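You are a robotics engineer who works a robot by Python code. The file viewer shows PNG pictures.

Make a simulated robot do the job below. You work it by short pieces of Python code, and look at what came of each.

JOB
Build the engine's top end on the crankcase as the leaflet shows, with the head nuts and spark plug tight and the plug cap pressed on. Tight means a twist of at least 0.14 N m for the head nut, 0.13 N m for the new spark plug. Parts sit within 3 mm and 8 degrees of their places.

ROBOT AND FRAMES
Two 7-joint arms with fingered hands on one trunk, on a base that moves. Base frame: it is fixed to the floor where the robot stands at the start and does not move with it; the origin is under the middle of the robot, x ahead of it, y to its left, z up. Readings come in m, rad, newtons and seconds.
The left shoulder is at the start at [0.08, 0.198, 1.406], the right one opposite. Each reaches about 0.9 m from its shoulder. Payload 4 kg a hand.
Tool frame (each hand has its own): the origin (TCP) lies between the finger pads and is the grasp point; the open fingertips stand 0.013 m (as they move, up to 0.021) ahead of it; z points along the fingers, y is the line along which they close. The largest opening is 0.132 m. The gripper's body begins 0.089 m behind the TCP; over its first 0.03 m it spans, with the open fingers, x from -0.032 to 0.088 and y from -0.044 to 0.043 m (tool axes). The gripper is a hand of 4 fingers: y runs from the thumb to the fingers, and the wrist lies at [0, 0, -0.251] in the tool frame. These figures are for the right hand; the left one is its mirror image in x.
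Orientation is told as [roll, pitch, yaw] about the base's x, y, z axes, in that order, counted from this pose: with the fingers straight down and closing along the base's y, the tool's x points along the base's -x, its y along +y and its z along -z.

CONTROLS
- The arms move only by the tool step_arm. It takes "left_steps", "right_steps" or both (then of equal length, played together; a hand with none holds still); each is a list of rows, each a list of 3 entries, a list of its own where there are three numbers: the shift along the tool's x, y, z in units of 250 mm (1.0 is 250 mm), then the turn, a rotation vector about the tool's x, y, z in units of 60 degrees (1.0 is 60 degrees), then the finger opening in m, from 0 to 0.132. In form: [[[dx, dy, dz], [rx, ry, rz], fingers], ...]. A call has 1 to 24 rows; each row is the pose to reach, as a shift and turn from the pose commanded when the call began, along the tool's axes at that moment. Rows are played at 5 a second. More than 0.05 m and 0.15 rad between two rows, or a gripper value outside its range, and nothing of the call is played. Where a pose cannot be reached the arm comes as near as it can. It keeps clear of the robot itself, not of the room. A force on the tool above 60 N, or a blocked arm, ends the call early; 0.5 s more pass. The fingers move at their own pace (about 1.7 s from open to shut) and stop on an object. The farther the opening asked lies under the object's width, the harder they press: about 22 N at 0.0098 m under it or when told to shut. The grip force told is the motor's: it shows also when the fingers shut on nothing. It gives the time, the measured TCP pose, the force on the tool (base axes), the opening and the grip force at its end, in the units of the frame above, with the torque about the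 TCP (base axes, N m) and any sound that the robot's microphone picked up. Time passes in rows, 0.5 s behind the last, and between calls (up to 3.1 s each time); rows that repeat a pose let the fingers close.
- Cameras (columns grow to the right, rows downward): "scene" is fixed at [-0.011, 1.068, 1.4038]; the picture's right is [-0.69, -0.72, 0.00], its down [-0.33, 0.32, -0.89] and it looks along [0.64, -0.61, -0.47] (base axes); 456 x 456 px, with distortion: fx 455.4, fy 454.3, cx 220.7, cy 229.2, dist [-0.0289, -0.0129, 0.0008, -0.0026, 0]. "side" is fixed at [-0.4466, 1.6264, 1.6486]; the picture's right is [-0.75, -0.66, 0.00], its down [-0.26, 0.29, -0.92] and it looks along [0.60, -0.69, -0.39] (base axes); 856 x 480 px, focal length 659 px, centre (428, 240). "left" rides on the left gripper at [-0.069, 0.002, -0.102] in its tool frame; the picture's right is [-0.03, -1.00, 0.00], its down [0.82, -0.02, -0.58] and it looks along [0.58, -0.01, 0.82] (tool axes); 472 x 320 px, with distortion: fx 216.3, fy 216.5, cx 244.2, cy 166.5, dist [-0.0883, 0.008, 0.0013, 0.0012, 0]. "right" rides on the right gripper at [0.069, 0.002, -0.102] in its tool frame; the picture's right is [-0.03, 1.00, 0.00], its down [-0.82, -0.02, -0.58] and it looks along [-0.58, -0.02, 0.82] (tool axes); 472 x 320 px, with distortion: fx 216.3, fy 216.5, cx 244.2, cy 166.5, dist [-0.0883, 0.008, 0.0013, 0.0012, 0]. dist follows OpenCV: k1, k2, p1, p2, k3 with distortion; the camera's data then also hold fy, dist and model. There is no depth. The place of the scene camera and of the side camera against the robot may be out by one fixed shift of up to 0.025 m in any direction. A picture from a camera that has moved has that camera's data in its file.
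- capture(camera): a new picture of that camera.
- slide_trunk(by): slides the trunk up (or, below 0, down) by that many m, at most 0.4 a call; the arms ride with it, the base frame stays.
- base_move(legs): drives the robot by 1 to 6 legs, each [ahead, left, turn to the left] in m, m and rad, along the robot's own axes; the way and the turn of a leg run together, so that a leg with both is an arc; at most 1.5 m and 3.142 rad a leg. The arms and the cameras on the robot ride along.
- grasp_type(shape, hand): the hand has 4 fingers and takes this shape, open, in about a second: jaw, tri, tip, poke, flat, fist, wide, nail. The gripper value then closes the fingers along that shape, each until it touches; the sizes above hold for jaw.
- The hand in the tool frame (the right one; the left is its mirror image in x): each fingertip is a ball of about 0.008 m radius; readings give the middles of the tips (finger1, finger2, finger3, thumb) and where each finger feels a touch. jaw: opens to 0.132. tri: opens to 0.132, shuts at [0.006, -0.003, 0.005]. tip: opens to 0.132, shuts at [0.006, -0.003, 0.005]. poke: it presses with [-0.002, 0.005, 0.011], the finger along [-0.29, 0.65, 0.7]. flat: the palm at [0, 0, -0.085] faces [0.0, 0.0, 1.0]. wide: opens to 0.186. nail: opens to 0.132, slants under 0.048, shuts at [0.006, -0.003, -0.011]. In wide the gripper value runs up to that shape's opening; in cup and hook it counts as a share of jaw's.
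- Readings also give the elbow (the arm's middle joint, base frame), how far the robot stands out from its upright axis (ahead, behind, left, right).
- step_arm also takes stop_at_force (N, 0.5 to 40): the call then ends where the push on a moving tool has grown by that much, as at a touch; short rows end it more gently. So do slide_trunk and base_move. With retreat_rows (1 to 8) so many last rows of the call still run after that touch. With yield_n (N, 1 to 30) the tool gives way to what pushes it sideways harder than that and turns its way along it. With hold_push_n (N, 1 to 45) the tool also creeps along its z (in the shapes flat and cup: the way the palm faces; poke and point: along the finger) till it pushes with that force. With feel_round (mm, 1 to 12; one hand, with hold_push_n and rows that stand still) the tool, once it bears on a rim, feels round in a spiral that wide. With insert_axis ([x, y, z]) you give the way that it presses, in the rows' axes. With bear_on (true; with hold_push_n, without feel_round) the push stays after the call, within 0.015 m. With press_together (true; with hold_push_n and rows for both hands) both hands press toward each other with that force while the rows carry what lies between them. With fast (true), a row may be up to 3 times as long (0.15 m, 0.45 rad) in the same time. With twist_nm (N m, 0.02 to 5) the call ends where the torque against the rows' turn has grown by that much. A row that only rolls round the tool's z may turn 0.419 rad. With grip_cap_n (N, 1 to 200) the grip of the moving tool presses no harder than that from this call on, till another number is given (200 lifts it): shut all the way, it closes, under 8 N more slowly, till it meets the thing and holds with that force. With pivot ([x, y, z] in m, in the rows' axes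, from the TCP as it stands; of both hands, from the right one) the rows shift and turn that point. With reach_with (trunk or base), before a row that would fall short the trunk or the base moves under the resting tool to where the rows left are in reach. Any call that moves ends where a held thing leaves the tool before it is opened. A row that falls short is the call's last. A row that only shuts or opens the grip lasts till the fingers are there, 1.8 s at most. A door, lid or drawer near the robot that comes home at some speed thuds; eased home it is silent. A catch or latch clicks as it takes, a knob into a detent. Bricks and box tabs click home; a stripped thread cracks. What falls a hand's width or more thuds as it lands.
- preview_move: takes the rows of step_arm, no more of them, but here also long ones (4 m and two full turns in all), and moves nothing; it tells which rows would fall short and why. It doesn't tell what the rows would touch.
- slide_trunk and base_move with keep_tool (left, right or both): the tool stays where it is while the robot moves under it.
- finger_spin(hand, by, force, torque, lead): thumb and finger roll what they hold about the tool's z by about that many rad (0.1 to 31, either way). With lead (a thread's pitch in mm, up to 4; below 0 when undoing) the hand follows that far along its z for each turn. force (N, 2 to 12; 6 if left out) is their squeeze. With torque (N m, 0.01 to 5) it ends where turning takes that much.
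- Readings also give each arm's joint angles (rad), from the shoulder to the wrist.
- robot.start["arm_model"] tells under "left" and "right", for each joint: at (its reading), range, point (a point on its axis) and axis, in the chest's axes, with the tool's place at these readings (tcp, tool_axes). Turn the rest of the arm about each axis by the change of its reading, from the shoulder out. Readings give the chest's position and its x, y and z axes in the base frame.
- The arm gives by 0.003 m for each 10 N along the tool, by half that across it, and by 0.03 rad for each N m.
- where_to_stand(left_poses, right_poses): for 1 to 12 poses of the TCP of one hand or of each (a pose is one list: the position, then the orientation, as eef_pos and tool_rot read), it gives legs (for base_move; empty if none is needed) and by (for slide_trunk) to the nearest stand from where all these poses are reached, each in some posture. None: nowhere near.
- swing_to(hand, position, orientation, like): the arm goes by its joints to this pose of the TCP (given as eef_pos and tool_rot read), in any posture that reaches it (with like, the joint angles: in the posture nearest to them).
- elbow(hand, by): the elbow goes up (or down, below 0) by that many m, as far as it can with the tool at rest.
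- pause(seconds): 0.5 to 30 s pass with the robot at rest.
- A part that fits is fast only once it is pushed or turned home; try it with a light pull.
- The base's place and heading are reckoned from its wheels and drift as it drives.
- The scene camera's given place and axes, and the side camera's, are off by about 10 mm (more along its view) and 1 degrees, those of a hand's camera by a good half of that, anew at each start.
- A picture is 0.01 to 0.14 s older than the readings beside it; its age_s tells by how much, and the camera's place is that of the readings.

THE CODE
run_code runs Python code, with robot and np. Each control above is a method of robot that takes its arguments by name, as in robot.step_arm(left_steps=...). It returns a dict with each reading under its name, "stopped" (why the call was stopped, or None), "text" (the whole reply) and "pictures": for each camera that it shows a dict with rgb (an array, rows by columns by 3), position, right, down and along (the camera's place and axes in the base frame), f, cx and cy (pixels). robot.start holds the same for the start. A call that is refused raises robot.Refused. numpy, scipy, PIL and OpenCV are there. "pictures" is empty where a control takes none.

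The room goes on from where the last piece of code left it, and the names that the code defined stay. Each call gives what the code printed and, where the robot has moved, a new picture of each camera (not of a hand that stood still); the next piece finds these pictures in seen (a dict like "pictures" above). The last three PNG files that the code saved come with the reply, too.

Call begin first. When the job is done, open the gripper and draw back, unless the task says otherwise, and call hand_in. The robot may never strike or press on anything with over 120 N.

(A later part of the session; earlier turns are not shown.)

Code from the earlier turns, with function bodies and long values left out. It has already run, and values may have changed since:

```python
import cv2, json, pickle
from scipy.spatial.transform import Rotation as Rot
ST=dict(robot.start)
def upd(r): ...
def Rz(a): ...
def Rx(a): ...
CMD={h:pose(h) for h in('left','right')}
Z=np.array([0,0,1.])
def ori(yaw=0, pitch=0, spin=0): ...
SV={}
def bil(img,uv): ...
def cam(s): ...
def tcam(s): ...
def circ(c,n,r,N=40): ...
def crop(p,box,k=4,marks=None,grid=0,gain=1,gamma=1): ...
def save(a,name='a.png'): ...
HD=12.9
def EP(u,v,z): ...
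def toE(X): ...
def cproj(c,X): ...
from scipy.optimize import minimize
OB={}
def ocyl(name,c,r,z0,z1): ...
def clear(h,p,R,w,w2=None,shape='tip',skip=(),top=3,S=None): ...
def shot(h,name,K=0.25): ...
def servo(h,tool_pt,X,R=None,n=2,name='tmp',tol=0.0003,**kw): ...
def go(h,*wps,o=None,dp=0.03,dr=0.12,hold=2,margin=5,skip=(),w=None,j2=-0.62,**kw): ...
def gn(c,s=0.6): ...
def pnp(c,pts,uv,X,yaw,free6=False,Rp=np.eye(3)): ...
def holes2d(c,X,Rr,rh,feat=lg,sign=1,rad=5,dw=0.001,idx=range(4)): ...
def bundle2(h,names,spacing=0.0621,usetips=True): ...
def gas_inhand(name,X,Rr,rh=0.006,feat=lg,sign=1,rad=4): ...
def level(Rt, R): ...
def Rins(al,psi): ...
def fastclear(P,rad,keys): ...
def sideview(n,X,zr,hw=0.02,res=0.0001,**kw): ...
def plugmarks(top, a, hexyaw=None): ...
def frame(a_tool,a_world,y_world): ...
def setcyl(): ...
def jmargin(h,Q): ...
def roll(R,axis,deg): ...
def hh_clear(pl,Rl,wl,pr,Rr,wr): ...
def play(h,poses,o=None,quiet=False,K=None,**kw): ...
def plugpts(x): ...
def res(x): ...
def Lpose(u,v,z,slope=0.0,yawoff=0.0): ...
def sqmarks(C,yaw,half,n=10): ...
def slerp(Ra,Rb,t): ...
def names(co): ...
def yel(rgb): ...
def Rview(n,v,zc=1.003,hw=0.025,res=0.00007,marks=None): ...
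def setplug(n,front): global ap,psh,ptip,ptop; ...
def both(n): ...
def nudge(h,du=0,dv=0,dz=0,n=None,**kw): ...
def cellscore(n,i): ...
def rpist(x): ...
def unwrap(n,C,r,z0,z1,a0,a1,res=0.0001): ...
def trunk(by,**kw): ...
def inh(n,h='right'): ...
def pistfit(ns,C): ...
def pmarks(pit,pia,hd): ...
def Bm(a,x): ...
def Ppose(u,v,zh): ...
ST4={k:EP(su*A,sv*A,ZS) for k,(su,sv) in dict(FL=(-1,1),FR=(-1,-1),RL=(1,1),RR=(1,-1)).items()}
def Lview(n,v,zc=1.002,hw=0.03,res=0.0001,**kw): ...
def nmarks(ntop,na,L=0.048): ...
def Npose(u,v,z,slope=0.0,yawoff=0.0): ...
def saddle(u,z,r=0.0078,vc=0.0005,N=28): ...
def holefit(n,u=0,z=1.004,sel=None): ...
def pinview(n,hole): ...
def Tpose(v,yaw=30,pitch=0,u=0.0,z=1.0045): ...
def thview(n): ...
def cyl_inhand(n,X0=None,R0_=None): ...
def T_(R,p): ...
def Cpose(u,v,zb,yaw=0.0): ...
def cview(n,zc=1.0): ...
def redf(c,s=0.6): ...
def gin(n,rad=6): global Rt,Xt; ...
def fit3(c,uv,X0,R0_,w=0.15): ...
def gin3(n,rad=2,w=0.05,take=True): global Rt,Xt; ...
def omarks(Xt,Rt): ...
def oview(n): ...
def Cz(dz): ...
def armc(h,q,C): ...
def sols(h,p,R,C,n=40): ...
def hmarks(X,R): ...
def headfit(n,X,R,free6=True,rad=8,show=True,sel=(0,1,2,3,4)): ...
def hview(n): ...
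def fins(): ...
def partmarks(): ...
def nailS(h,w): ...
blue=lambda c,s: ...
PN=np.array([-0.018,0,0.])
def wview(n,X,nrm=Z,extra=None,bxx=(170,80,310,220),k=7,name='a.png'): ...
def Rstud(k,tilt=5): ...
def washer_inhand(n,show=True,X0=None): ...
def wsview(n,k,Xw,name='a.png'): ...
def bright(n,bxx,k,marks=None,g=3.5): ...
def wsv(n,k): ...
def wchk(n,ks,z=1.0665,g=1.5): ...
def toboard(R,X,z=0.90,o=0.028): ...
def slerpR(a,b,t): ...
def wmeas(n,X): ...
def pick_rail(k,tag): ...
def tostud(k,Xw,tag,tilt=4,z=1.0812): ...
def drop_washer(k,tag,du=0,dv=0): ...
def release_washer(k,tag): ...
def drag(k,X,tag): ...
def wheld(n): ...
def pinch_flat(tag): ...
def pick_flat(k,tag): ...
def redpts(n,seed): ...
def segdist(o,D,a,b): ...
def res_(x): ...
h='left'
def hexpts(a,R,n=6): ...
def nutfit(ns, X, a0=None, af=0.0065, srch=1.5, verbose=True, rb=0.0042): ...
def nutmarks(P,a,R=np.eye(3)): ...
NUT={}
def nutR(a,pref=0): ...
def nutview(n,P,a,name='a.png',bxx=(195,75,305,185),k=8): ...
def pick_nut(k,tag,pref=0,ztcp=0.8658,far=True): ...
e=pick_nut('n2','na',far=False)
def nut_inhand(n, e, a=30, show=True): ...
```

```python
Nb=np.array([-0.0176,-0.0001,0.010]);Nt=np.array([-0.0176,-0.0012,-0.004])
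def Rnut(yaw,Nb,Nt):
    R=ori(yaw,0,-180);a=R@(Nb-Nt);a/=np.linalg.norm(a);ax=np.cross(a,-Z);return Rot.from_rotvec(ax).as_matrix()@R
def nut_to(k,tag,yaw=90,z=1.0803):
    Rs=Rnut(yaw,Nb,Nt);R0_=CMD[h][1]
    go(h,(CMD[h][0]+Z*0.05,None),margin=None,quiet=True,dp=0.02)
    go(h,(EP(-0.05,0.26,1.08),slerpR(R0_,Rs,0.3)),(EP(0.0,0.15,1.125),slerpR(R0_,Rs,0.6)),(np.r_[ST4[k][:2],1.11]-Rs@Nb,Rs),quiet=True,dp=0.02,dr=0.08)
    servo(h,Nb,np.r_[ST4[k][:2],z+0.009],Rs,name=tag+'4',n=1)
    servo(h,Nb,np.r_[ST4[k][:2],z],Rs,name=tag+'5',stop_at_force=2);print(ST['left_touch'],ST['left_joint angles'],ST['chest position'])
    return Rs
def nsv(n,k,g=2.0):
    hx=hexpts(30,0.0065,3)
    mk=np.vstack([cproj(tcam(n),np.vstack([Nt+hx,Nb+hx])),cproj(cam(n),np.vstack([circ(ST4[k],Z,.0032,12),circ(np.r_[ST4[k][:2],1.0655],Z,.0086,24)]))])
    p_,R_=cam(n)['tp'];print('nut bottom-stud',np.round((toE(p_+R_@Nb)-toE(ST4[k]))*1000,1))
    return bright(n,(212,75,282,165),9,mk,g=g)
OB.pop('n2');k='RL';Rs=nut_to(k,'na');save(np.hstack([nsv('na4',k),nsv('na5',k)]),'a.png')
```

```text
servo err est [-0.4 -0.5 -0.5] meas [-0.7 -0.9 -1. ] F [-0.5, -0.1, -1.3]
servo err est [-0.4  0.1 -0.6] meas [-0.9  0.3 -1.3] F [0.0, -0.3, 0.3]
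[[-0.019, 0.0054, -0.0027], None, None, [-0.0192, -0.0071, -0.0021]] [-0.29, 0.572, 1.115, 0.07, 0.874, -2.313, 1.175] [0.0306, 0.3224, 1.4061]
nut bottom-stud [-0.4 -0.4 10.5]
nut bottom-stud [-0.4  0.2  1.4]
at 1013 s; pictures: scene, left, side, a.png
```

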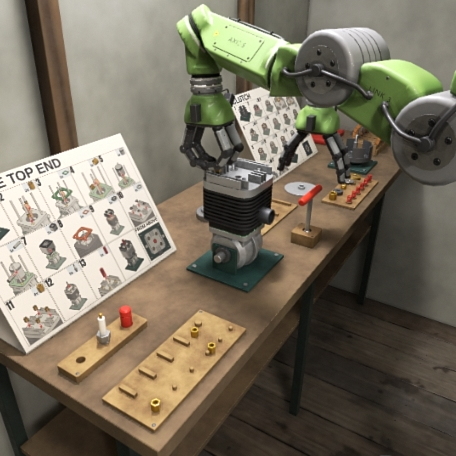

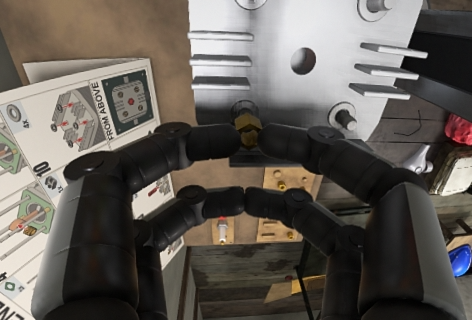

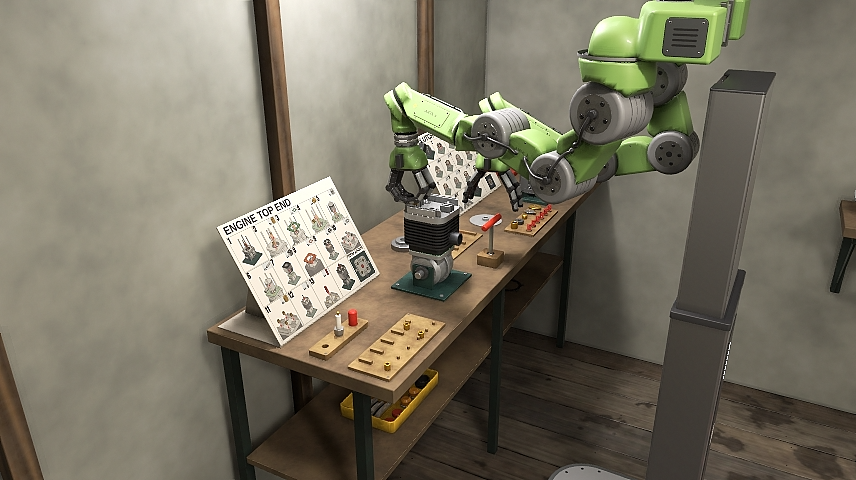

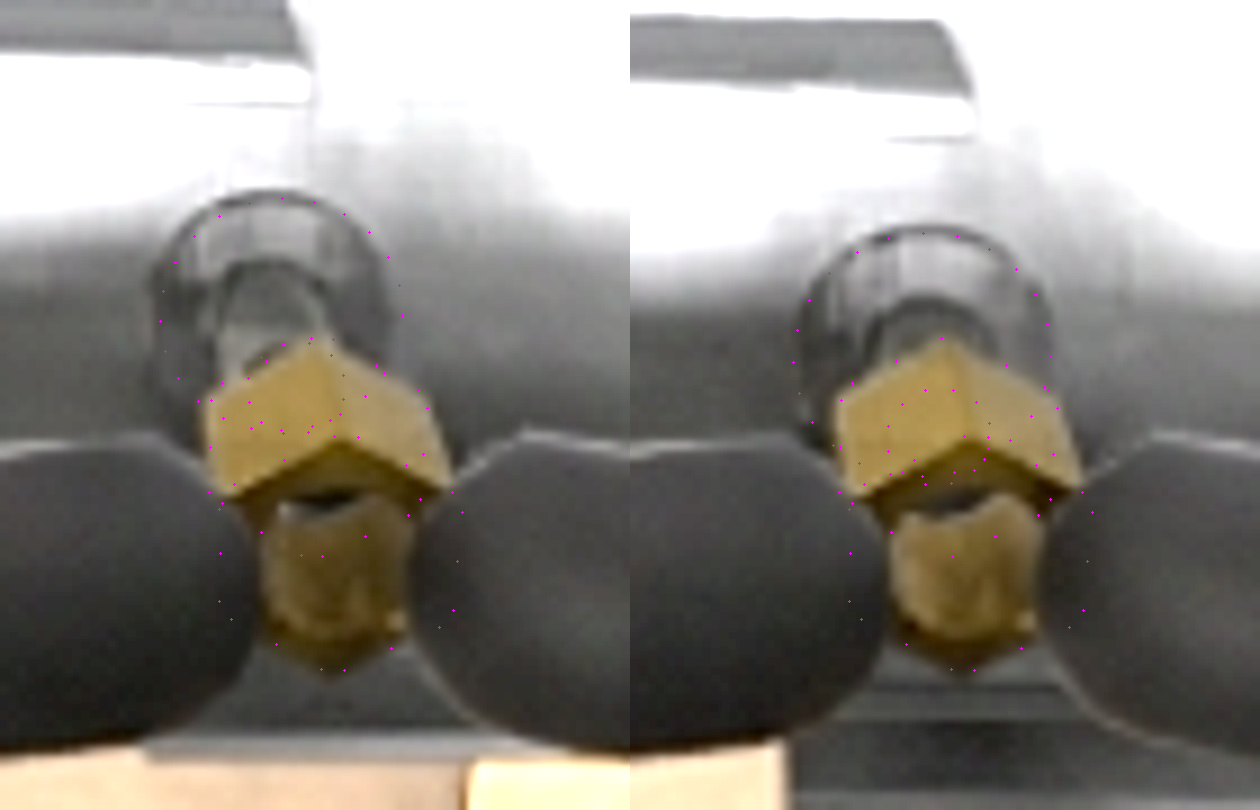

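```python
r=nudge(h,dz=0.006,quiet=True)
r=trunk(1.428-ST['chest position'][2])
servo(h,Nb,np.r_[ST4[k][:2],1.089],Rs,name='na4',n=1)
servo(h,Nb,np.r_[ST4[k][:2],1.0803],Rs,name='na5',stop_at_force=2);a1=nsv('na5',k)
r=nudge(h,dz=-0.009,n=9,stop_at_force=2);shot(h,'na6');save(np.hstack([a1,nsv('na6',k)]),'a.png')
```

```text
None [0.0325, 0.3223, 1.4253] [0.6091, 0.4772, 1.1171] [0.5441, 0.2177, 1.0598] [(217, 'fin0'), (217, 'fin2')] [(212, 'fin1'), (212, 'fin3')]
servo err est [ 0.2  0.4 -0.1] meas [ 0.5  0.7 -0.1] F [-0.6, 1.1, -0.3]
servo err est [-0.2 -0.6  0.1] meas [-0.5 -1.2  0.3] F [-0.6, 0.5, -1.2]
nut bottom-stud [-0.4 -0.5  2.1]
L t=1019.5 p=[0.6095 0.4765 1.0811] rpy=[ -4.6   0.1 -77.4] F=[0.21, -0.85, -0.19] M=[-0.01, 0.02, 0.01] w=0.0027 g=6.4 dcmd=[-0.1  0.6 -0.2] q=[-0.29  0.55  1.02  0.24  0.94 -2.41  1.23] cz=1.4049 | left_touch: [[-0.0188, 0.0058, -0.0024], None, None, [-0.0193, -0.0073, -0.0013]] | stops so far: 3, the hardest at 73 N
nut bottom-stud [-0.5 -0.1 -6.6]
at 1020 s; pictures: scene, right, left, side, a.png
```

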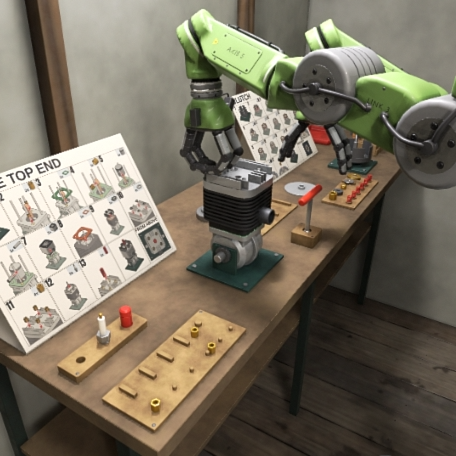

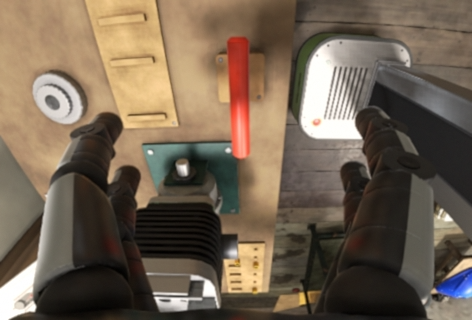

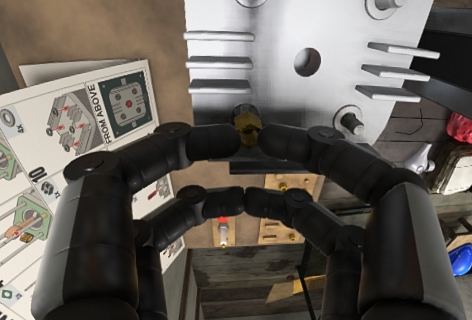

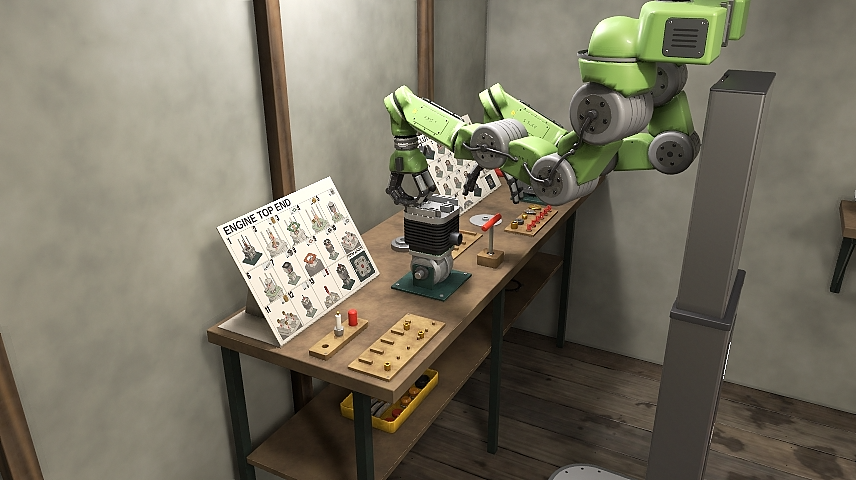

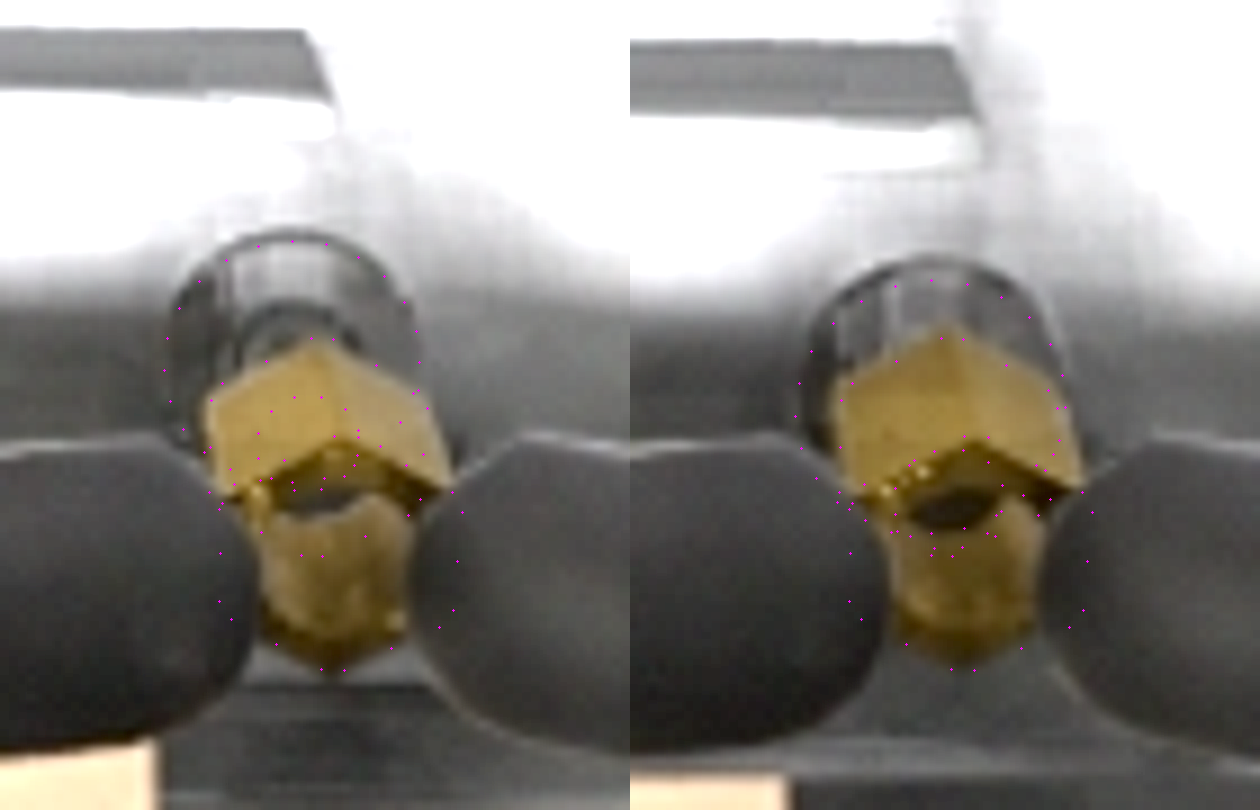

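```python
r=nudge(h,dz=-0.005,n=10,stop_at_force=2);shot(h,'na7');save(np.hstack([nsv('na6',k),nsv('na7',k)]),'a.png');print(r['text'][-600:])
```

```text
L t=1021.0 p=[0.6108 0.477  1.0797] rpy=[ -4.8   0.1 -77.5] F=[-0.3, -0.1, -0.6] M=[0.0, -0.02, -0.02] w=0.0028 g=6.0 dcmd=[1.4 0.8 3.1] q=[-0.29  0.55  1.01  0.24  0.94 -2.4   1.23] cz=1.4049 STOP: stopped in row 5 (left hand): the force on the tool changed by as much as was asked; the commanded pose now lies on the row's line, as far along as the tool got | left_touch: [[-0.0209, 0.0055, -0.0036], None, None, [-0.0178, -0.0071, -0.0017]] | stops so far: 3, the hardest at 73 N
nut bottom-stud [-0.5 -0.1 -6.6]
nut bottom-stud [ 0.4  0.5 -8.6]
51, 1.515, 0.855, 1.974, 2.717, -1.204]
right_elbow: [0.2551, 0.1633, 1.217]
left joints allow a turn about the tool's z of: [4.538, -1.745]
trunk travel left (down, up): [-0.815, 0.025]
robot x, y, heading: [0.0263, 0.323, 0.196]
stands out: [0.679, 0.275, 0.282, 0.299]
chest position: [0.0325, 0.3231, 1.4049]
chest axes: [[0.9803, 0.1976, -0.0027], [-0.1976, 0.9803, 0.0003], [0.0027, 0.0002, 1.0]]
stops so far: 3, the hardest at 73 N
stopped in row 5 (left hand): the force on the tool changed by as much as was asked; the commanded pose now lies on the row's line, as far along as the tool got
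at 1021 s; pictures: scene, side, a.png
```

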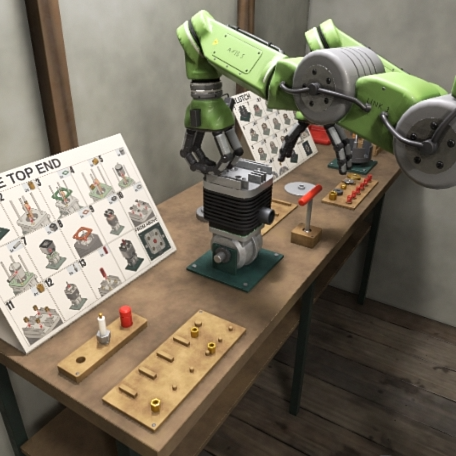

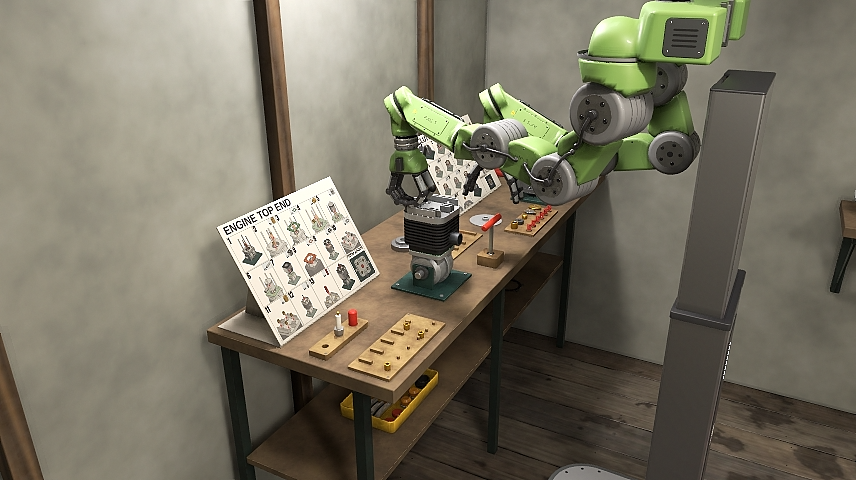

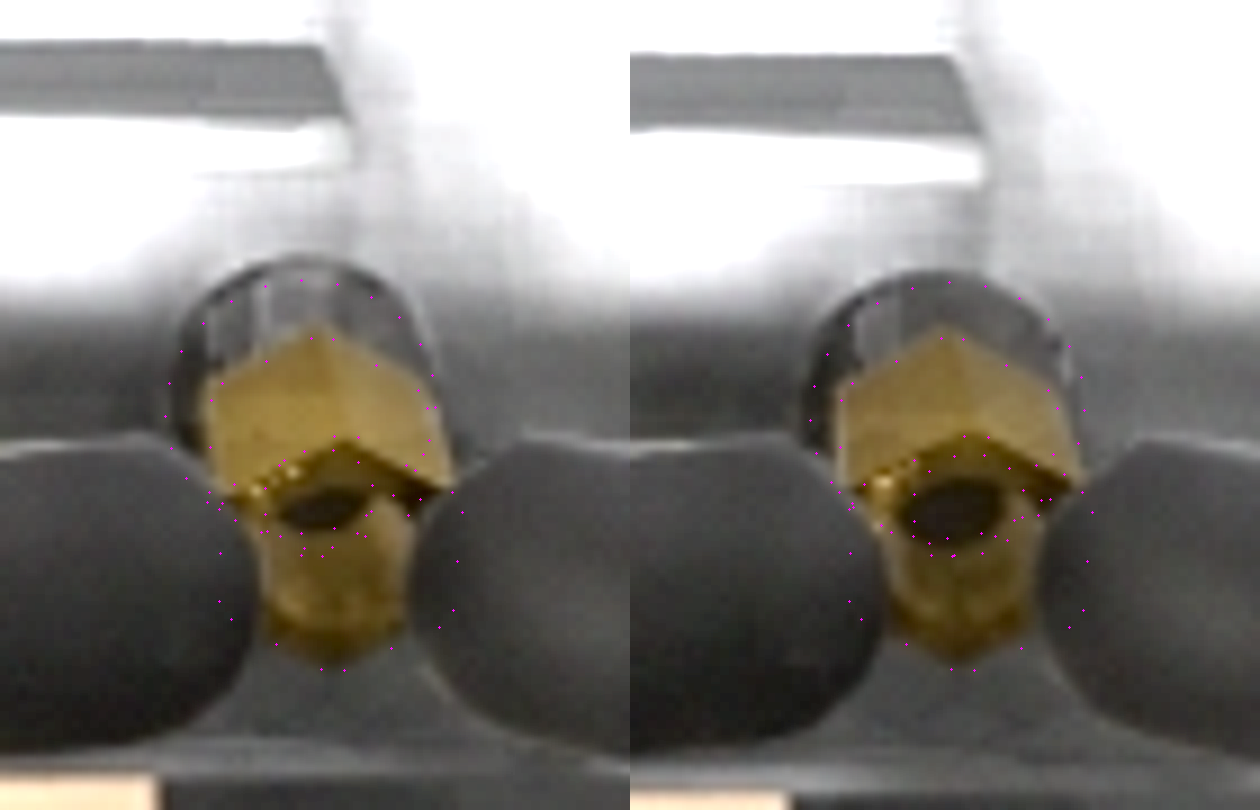

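```python
r=play(h,[CMD[h]]*6,o=0.024)
shot(h,'na8')
r=nudge(h,dz=0.025,n=5,stop_at_force=4);shot(h,'na9')
r=go(h,(EP(0.031,0.075,1.115),ori(90,0,-180)),quiet=True);shot(h,'na10')
r=go(h,(EP(0.031,0.0,1.11),ori(90,15,-180)),quiet=True);shot(h,'na11')
def nutheight(ns,k,a0=None,z0=1.083):
    best=None
    for z in np.arange(z0-0.006,z0+0.0061,0.001):
        P,a=nutfit(ns,np.r_[ST4[k][:2],z],a0,srch=0,verbose=False);d=np.linalg.norm(P[:2]-ST4[k][:2])
        if best is None or d<best[0]:best=(d,z,a,P)
    print(k,'top z',round(best[1],4),'off',round(best[0]*1000,2),'ang',round(best[2],1));return best[3],best[2]
ims=[]
P,a=nutheight(['na8','na9','na10','na11'],k,a0=Rz(0)[0,0]*0+HD)
for n in['na8','na9','na10','na11']:
    c=cam(n);u_=cproj(c,P-Z*0.007)[0];ims.append(bright(n,(int(u_[0])-25,int(u_[1])-30,int(u_[0])+25,int(u_[1])+30),8,cproj(c,nutmarks(P,a)),g=1.4))
save(np.hstack(ims),'a.png')
```

```text
L t=1023.3 p=[0.6109 0.4766 1.0798] rpy=[ -4.6   0.3 -77.3] F=[0.1, 0.01, -0.02] M=[0.0, 0.0, 0.0] w=0.0224 g=0.0 dcmd=[ 0.6 -0.4  0.1] q=[-0.29  0.55  1.01  0.24  0.94 -2.4   1.23] cz=1.4049 | stops so far: 3, the hardest at 73 N
L t=1024.9 p=[0.611  0.4754 1.1055] rpy=[ -4.6   0.3 -77.3] F=[-0.15, -0.13, 0.29] M=[0.02, -0.01, -0.01] w=0.0224 g=0.1 dcmd=[ 1.1 -1.5  0.8] q=[-0.29  0.58  1.07  0.18  0.97 -2.46  1.27] cz=1.4049 | stops so far: 3, the hardest at 73 N
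RL top z 1.08 off 0.11 ang 14.9
at 1027 s; pictures: scene, left, side, a.png
```

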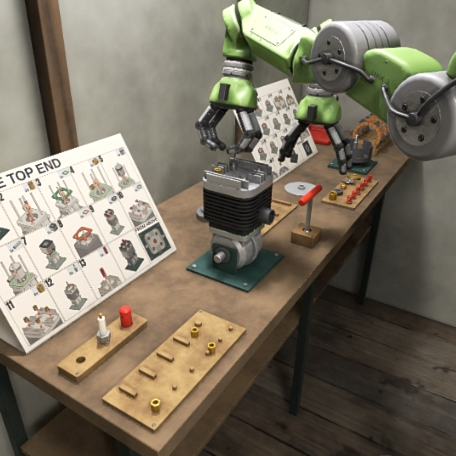

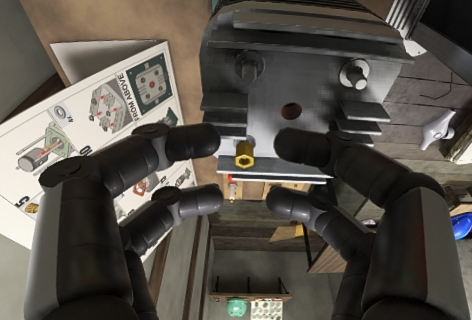

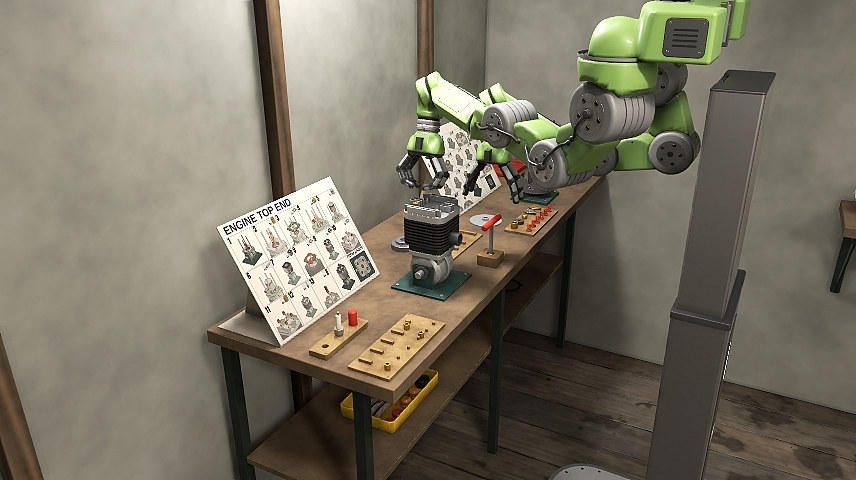

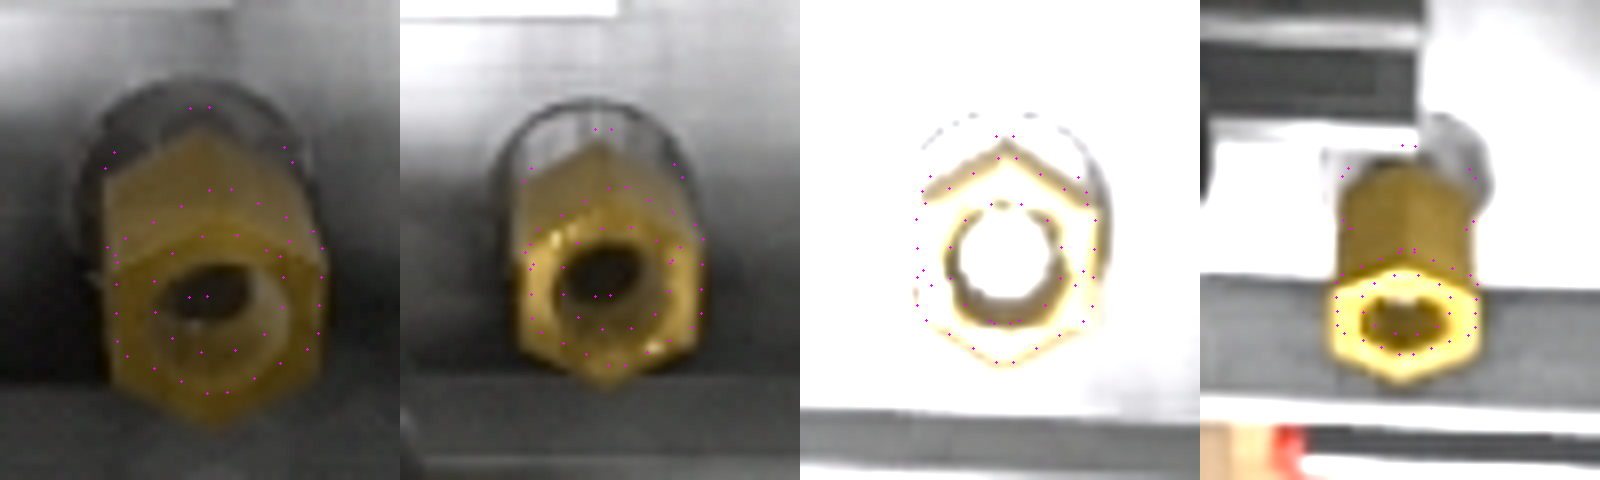

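```python
def nutheight(ns,k,a0=None,z0=1.082,verbose=True):
    cs=[cam(n) for n in ns];gs=[cv2.GaussianBlur(np.sqrt(c['rgb'].astype(float))*16,(0,0),0.6) for c in cs];un=circ([0,0,0],Z,1,24);X=np.r_[ST4[k][:2],z0]
    def sc(y):
        P=X+np.array(y[:3])/1000;t=0
        for c,g in zip(cs,gs):
            sm=lambda Q:(lambda uv:np.stack([bil(g[...,j],uv) for j in range(3)],1))(cproj(c,Q))
            f=lambda a,b:np.minimum(np.linalg.norm(sm(a)-sm(b),axis=1),50).mean()
            t+=f(P+hexpts(y[3],0.006),P+hexpts(y[3],0.007))+0.6*f(P+un*0.0048,P+un*0.0038)
        return -t+2*(y[0]**2+y[1]**2)
    b=min((sc([0,0,z,a]),0,0,z,a) for z in np.arange(-6,6.1,0.75) for a in (np.arange(0,60,7.5) if a0 is None else[a0]))
    s=minimize(sc,b[1:],method='Nelder-Mead',options=dict(initial_simplex=np.array(b[1:])+np.r_[np.zeros((1,4)),np.diag([.4,.4,.6,4])],xatol=.03,fatol=.03))
    P=X+s.x[:3]/1000
    if verbose:print(k,'dxy',s.x[:2].round(2),'top z',P[2].round(4),'ang',s.x[3].round(1))
    return P,s.x[3]
def nutshow(ns,P,a,g=1.2):
    ims=[]
    for n in ns:
        c=cam(n);u_=cproj(c,P-Z*0.007)[0];ims.append(bright(n,(int(u_[0])-25,int(u_[1])-30,int(u_[0])+25,int(u_[1])+30),7,cproj(c,nutmarks(P,a)),g=g))
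    return np.hstack(ims)
ns=['na8','na9','na10','na11'];P,a=nutheight(ns,'RL');NS={'RL':(P,a)};save(nutshow(ns,P,a),'b.png')
ocyl('nutRL',P,0.0075,1.065,P[2])
r=go(h,(EP(0.0,0.08,1.125),ori(80,0,-180)),quiet=True)
e=pick_nut('n3','nb')
```

```text
RL dxy [0.11 0.68] top z 1.0823 ang 12.8
servo err est [ 0.3  0.3 -0.1] meas [ 0.5  0.5 -0.3] F [-0.6, -0.1, 0.5]
nut [0.4148 0.664  0.872 ] ang 49.2 -97.8
[(-2.1, 'n4'), (0.3, 'peg3'), (2.9, 'rail3')]
L t=1035.9 p=[0.4324 0.6684 0.8678] rpy=[   0.4   -0.1 -161.2] F=[-0.31, -1.37, 3.69] M=[-0.03, -0.02, 0.01] w=0.0221 g=0.0 dcmd=[ 0.6 -1.6  2. ] q=[ 0.16 -0.26  0.87  1.07  0.7  -2.05 -0.92] cz=1.4065 STOP: stopped in row 4 (left hand): the force on the tool changed by as much as was asked; the commanded pose now lies on the row's line, as far along as the tool got | left_touch: [None, [0.0231, 0.015, -0.0023], None, None] | stops so far: 3, the hardest at 73 N
L t=1036.9 p=[0.4316 0.6693 0.8688] rpy=[   0.4    0.2 -161.2] F=[0.43, -0.59, 4.33] M=[-0.01, -0.02, -0.02] w=0.022 g=0.0 dcmd=[-0.2 -0.7  3. ] q=[ 0.17 -0.27  0.87  1.07  0.7  -2.05 -0.92] cz=1.4065 STOP: stopped in row 3 (left hand): the force on the tool changed by as much as was asked; the commanded pose now lies on the row's line, as far along as the tool got | left_touch: [None, [0.0229, 0.0169, -0.0032], None, None] | stops so far: 3, the hardest at 73 N
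servo err est [-0.1 -0.4  3.1] meas [-0.  -0.2  3.3] F [0.1, -0.5, 1.6]
nut [0.4148 0.6642 0.872 ] ang 48.4 -96.7
in tool [-0.0177 -0.0005 -0.0031]
at 1037 s; pictures: scene, left, side, b.png, a.png
```

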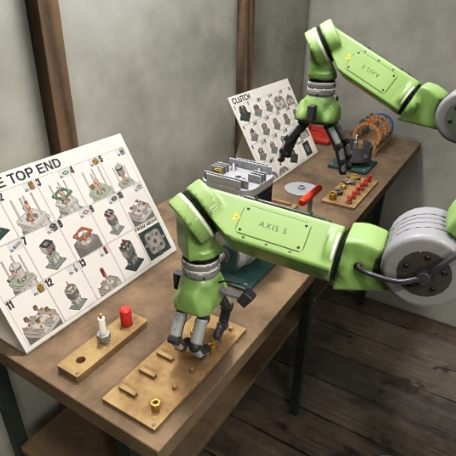

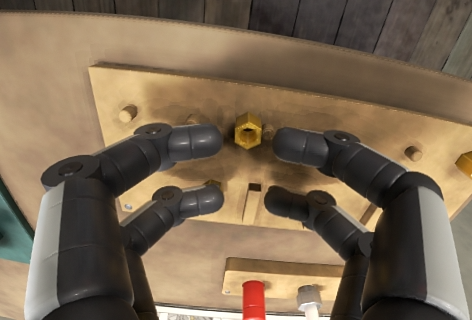

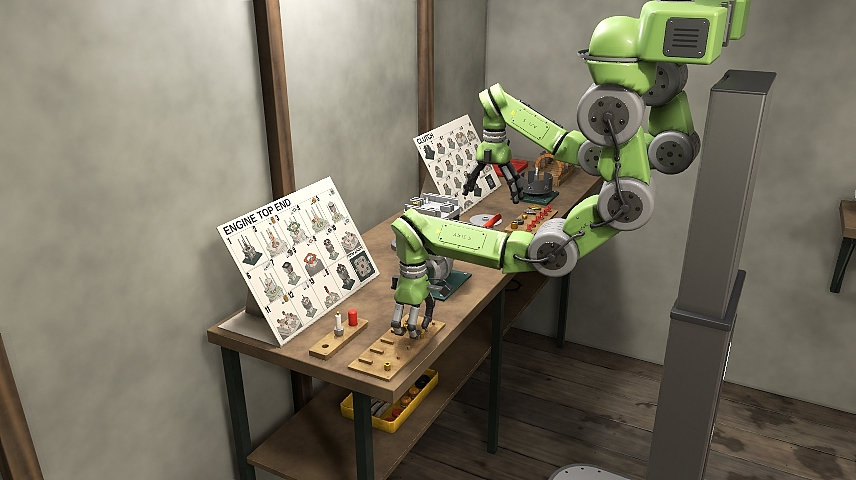

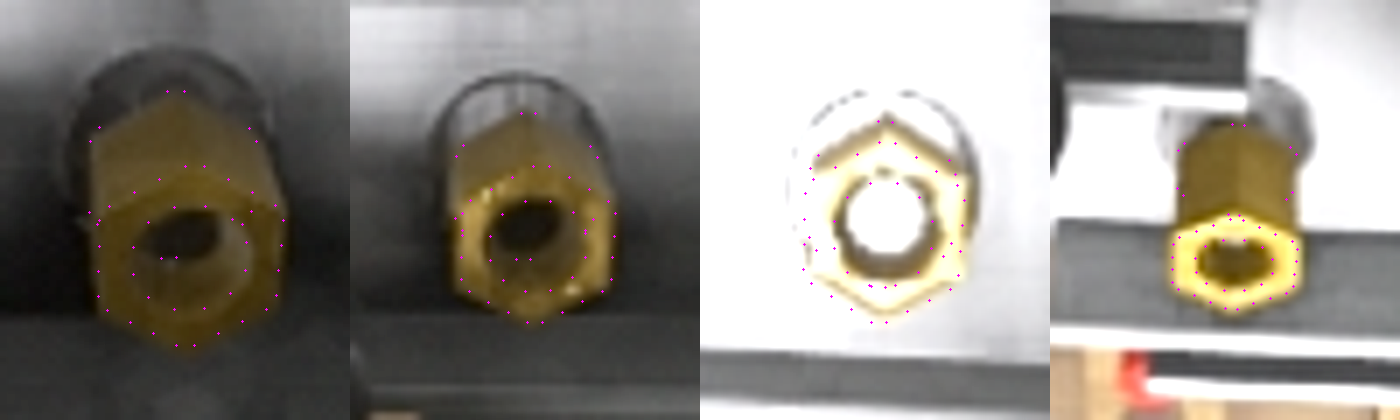

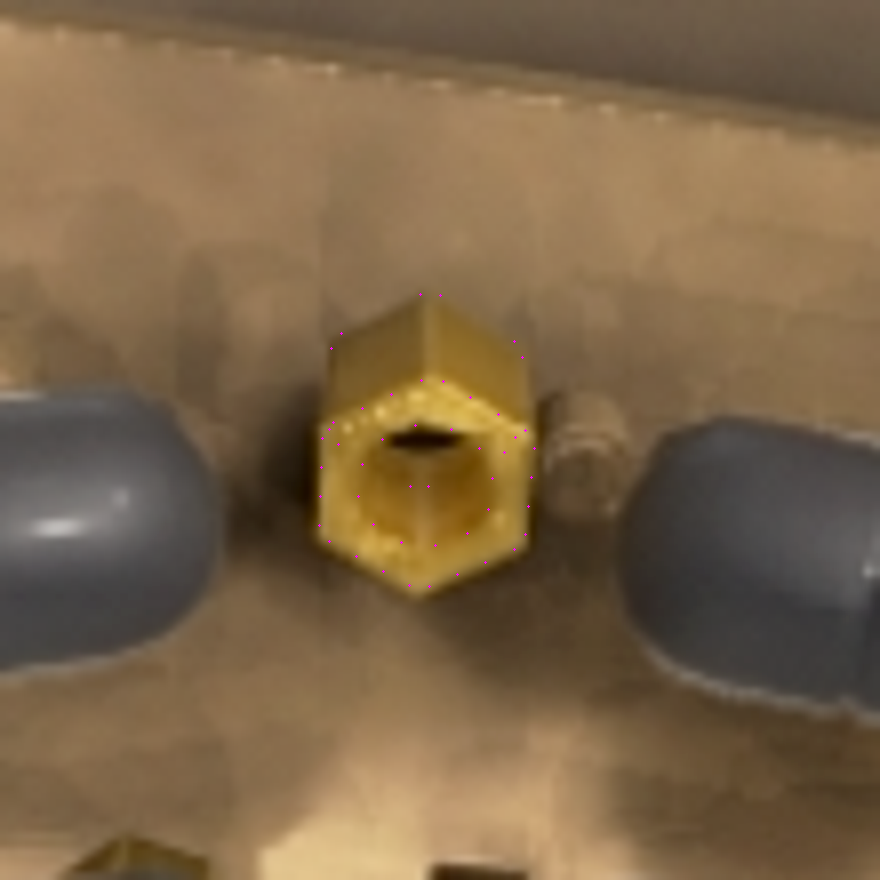

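```python
r=nudge(h,dz=0.022,n=4,quiet=True)
def bestpref(k,ztcp=0.8658):
    P,a=NUT[k];out=[]
    for pref in(-60,0,60,120):
        R=nutR(a,pref);c=min(clear(h,np.r_[P[:2],ztcp]-R@PN,R,None,S=nailS(h,w),skip=(k,'board')+tuple(o for o in OB if o[:3]=='peg'),top=1)[0] for w in(0.022,0.004));out.append((min(c[0],4)-abs(pref)/200,pref,c))
    out.sort(reverse=True);print(k,out);return out[0][1]
pref=bestpref('n3')
e=pick_nut('n3','nb',pref=pref,far=False)
```

```text
n3 [(3.4, 120, (11.3, 'rail3')), (1.0, 60, (1.3, 'n4')), (-2.1, 0, (-2.1, 'n4')), (-2.5, -60, (-2.2, 'n4'))]
servo err est [ 0.1 -0.4  0.2] meas [ 0.3 -0.9  0.5] F [0.0, -0.4, 0.5]
nut [0.4158 0.6641 0.872 ] ang 47.9 -111.4
[(2.2, 'peg3'), (6.2, 'peg2'), (10.6, 'rail3')]
servo err est [ 0.2 -0.1 -0.1] meas [ 0.4 -0.3 -0.1] F [0.2, 0.6, -0.1]
nut [0.4159 0.6641 0.872 ] ang 46.0 -111.2
in tool [-0.0179  0.0001 -0.0063]
at 1045 s; pictures: scene, left, side, a.png
```

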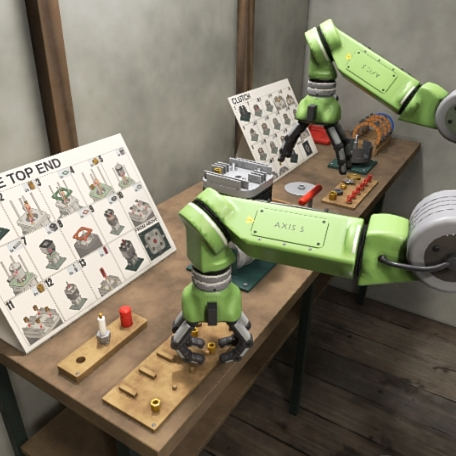

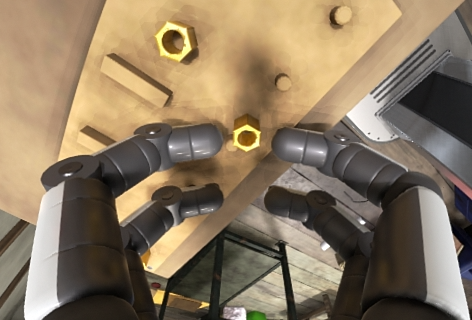

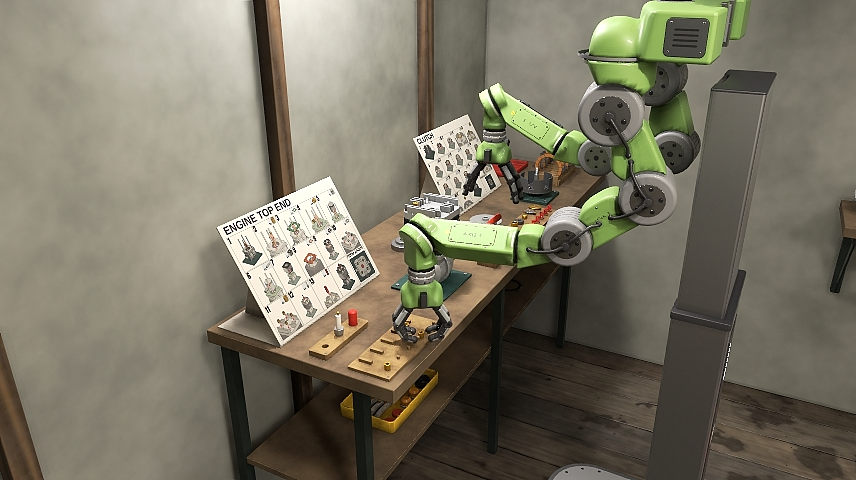

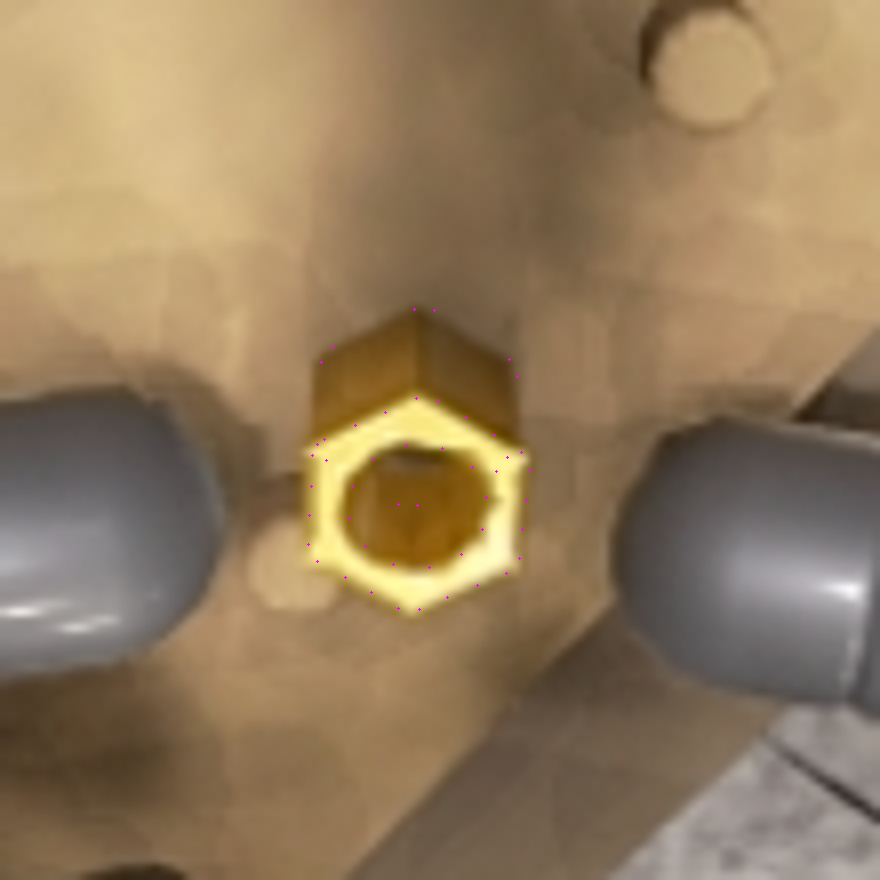

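```python
def grab_nut(tag,e):
    pc,Rc=CMD[h];d=Rc@np.array([e[0]+0.0178,e[1]+0.0008,0])
    if np.linalg.norm(d)>0.0004:play(h,[(pc+d,Rc)]*3,quiet=True)
    r=play(h,[CMD[h]]*8,o=0.002,grip_cap_n=6)
    r=nudge(h,dz=0.016,n=5);shot(h,tag+'3');print(ST['left_fingertips'])
    save(np.hstack([crop(SV[n],(220,100,280,160),10,gamma=.85,grid=10) for n in('na3',tag+'3')]),'a.png')
    return 'left_touch' in r
print(grab_nut('nb',e))
```

```text
L t=1048.4 p=[0.4029 0.676  0.8668] rpy=[  0.1  -0.1 -42. ] F=[-0.15, 0.0, 1.52] M=[-0.04, -0.05, -0.01] w=0.0033 g=5.9 dcmd=[-0.3 -0.3  0.9] q=[ 0.21 -0.49  1.2   0.86  0.62 -1.91  1.04] cz=1.4065 | left_touch: [[-0.0183, 0.0052, -0.0043], None, None, [-0.0167, -0.008, -0.0046]] | stops so far: 3, the hardest at 73 N
L t=1049.9 p=[0.404  0.6758 0.8817] rpy=[  0.1   0.1 -42. ] F=[0.43, 0.01, 0.08] M=[0.04, -0.03, 0.01] w=0.0032 g=6.1 dcmd=[ 0.8 -0.5 -0.2] q=[ 0.21 -0.51  1.24  0.87  0.64 -1.96  1.07] cz=1.4065 | left_touch: [[-0.0184, 0.0055, -0.0032], None, None, [-0.0171, -0.0077, -0.0042]] | stops so far: 3, the hardest at 73 N
[[-0.0179, 0.0111, -0.0107], [0.0184, 0.0051, -0.011], [0.0178, -0.0078, -0.0123], [-0.0174, -0.0118, -0.0112]]
True
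at 1050 s; pictures: scene, left, side, a.png
```

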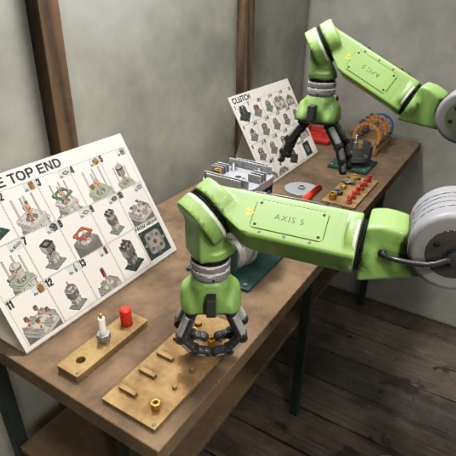

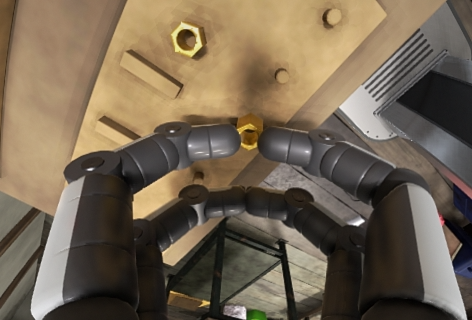

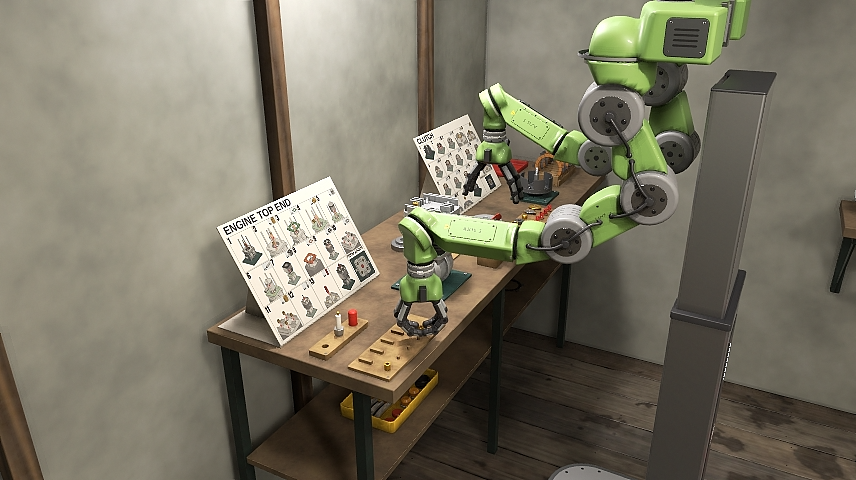

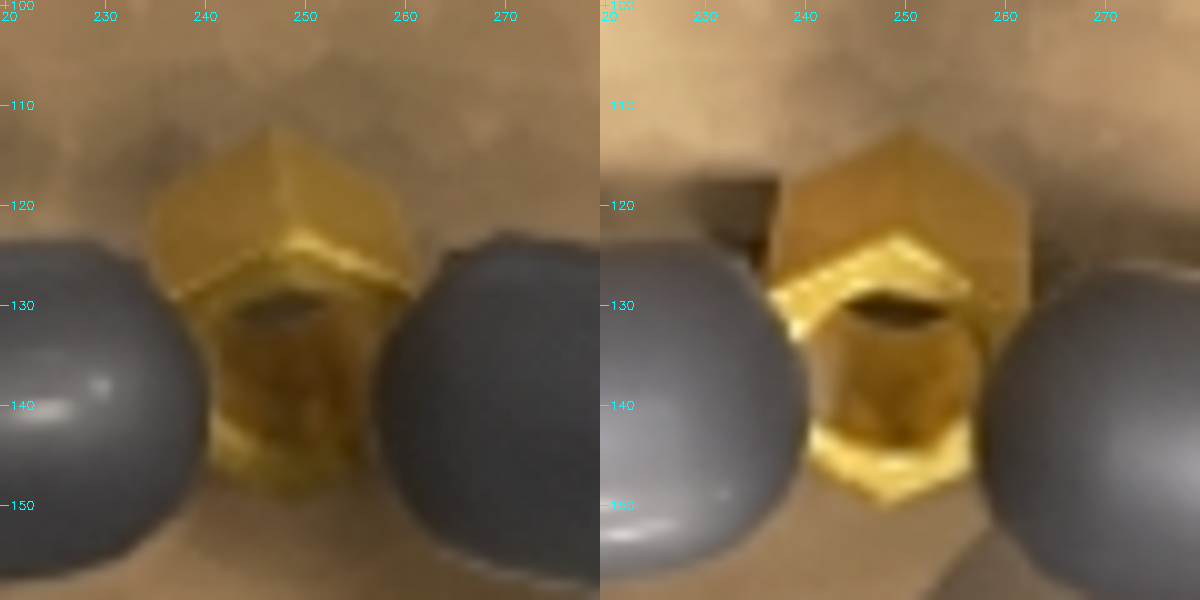

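```python
def setnut(b,t):
    global Nb,Nt
    Nb=np.array([-0.0176+(b[1]-112.3)*0.00058,-0.0001-(b[0]-246.7)*0.00054,0.010]);Nt=np.array([-0.0176+(t[1]-122.7)*0.00052,-0.0012-(t[0]-249.5)*0.00049,-0.004]);print(Nb,Nt)
setnut((250.2,112.0),(249.5,122.7));OB.pop('n3')
k='FL';Rs=nut_to(k,'nb');save(np.hstack([nsv('nb4',k),nsv('nb5',k)]),'a.png')
```

```text
[-0.0178 -0.002   0.01  ] [-0.0176 -0.0012 -0.004 ]
servo err est [-0.8  0.3 -0.1] meas [-1.8  0.6 -0.1] F [0.7, -0.6, -0.2]
servo err est [-0.4  0.1  0.5] meas [-0.9  0.2  1.1] F [0.2, 0.6, 0.2]
[[-0.0174, 0.0047, -0.0035], None, None, [-0.0161, -0.0083, -0.0039]] [-0.358, 0.024, 1.531, 0.368, 0.864, -2.388, 1.271] [0.0317, 0.3223, 1.406]
nut bottom-stud [-0.7  0.4 10.9]
nut bottom-stud [-0.4  0.2  2.5]
at 1060 s; pictures: scene, left, side, a.png
```

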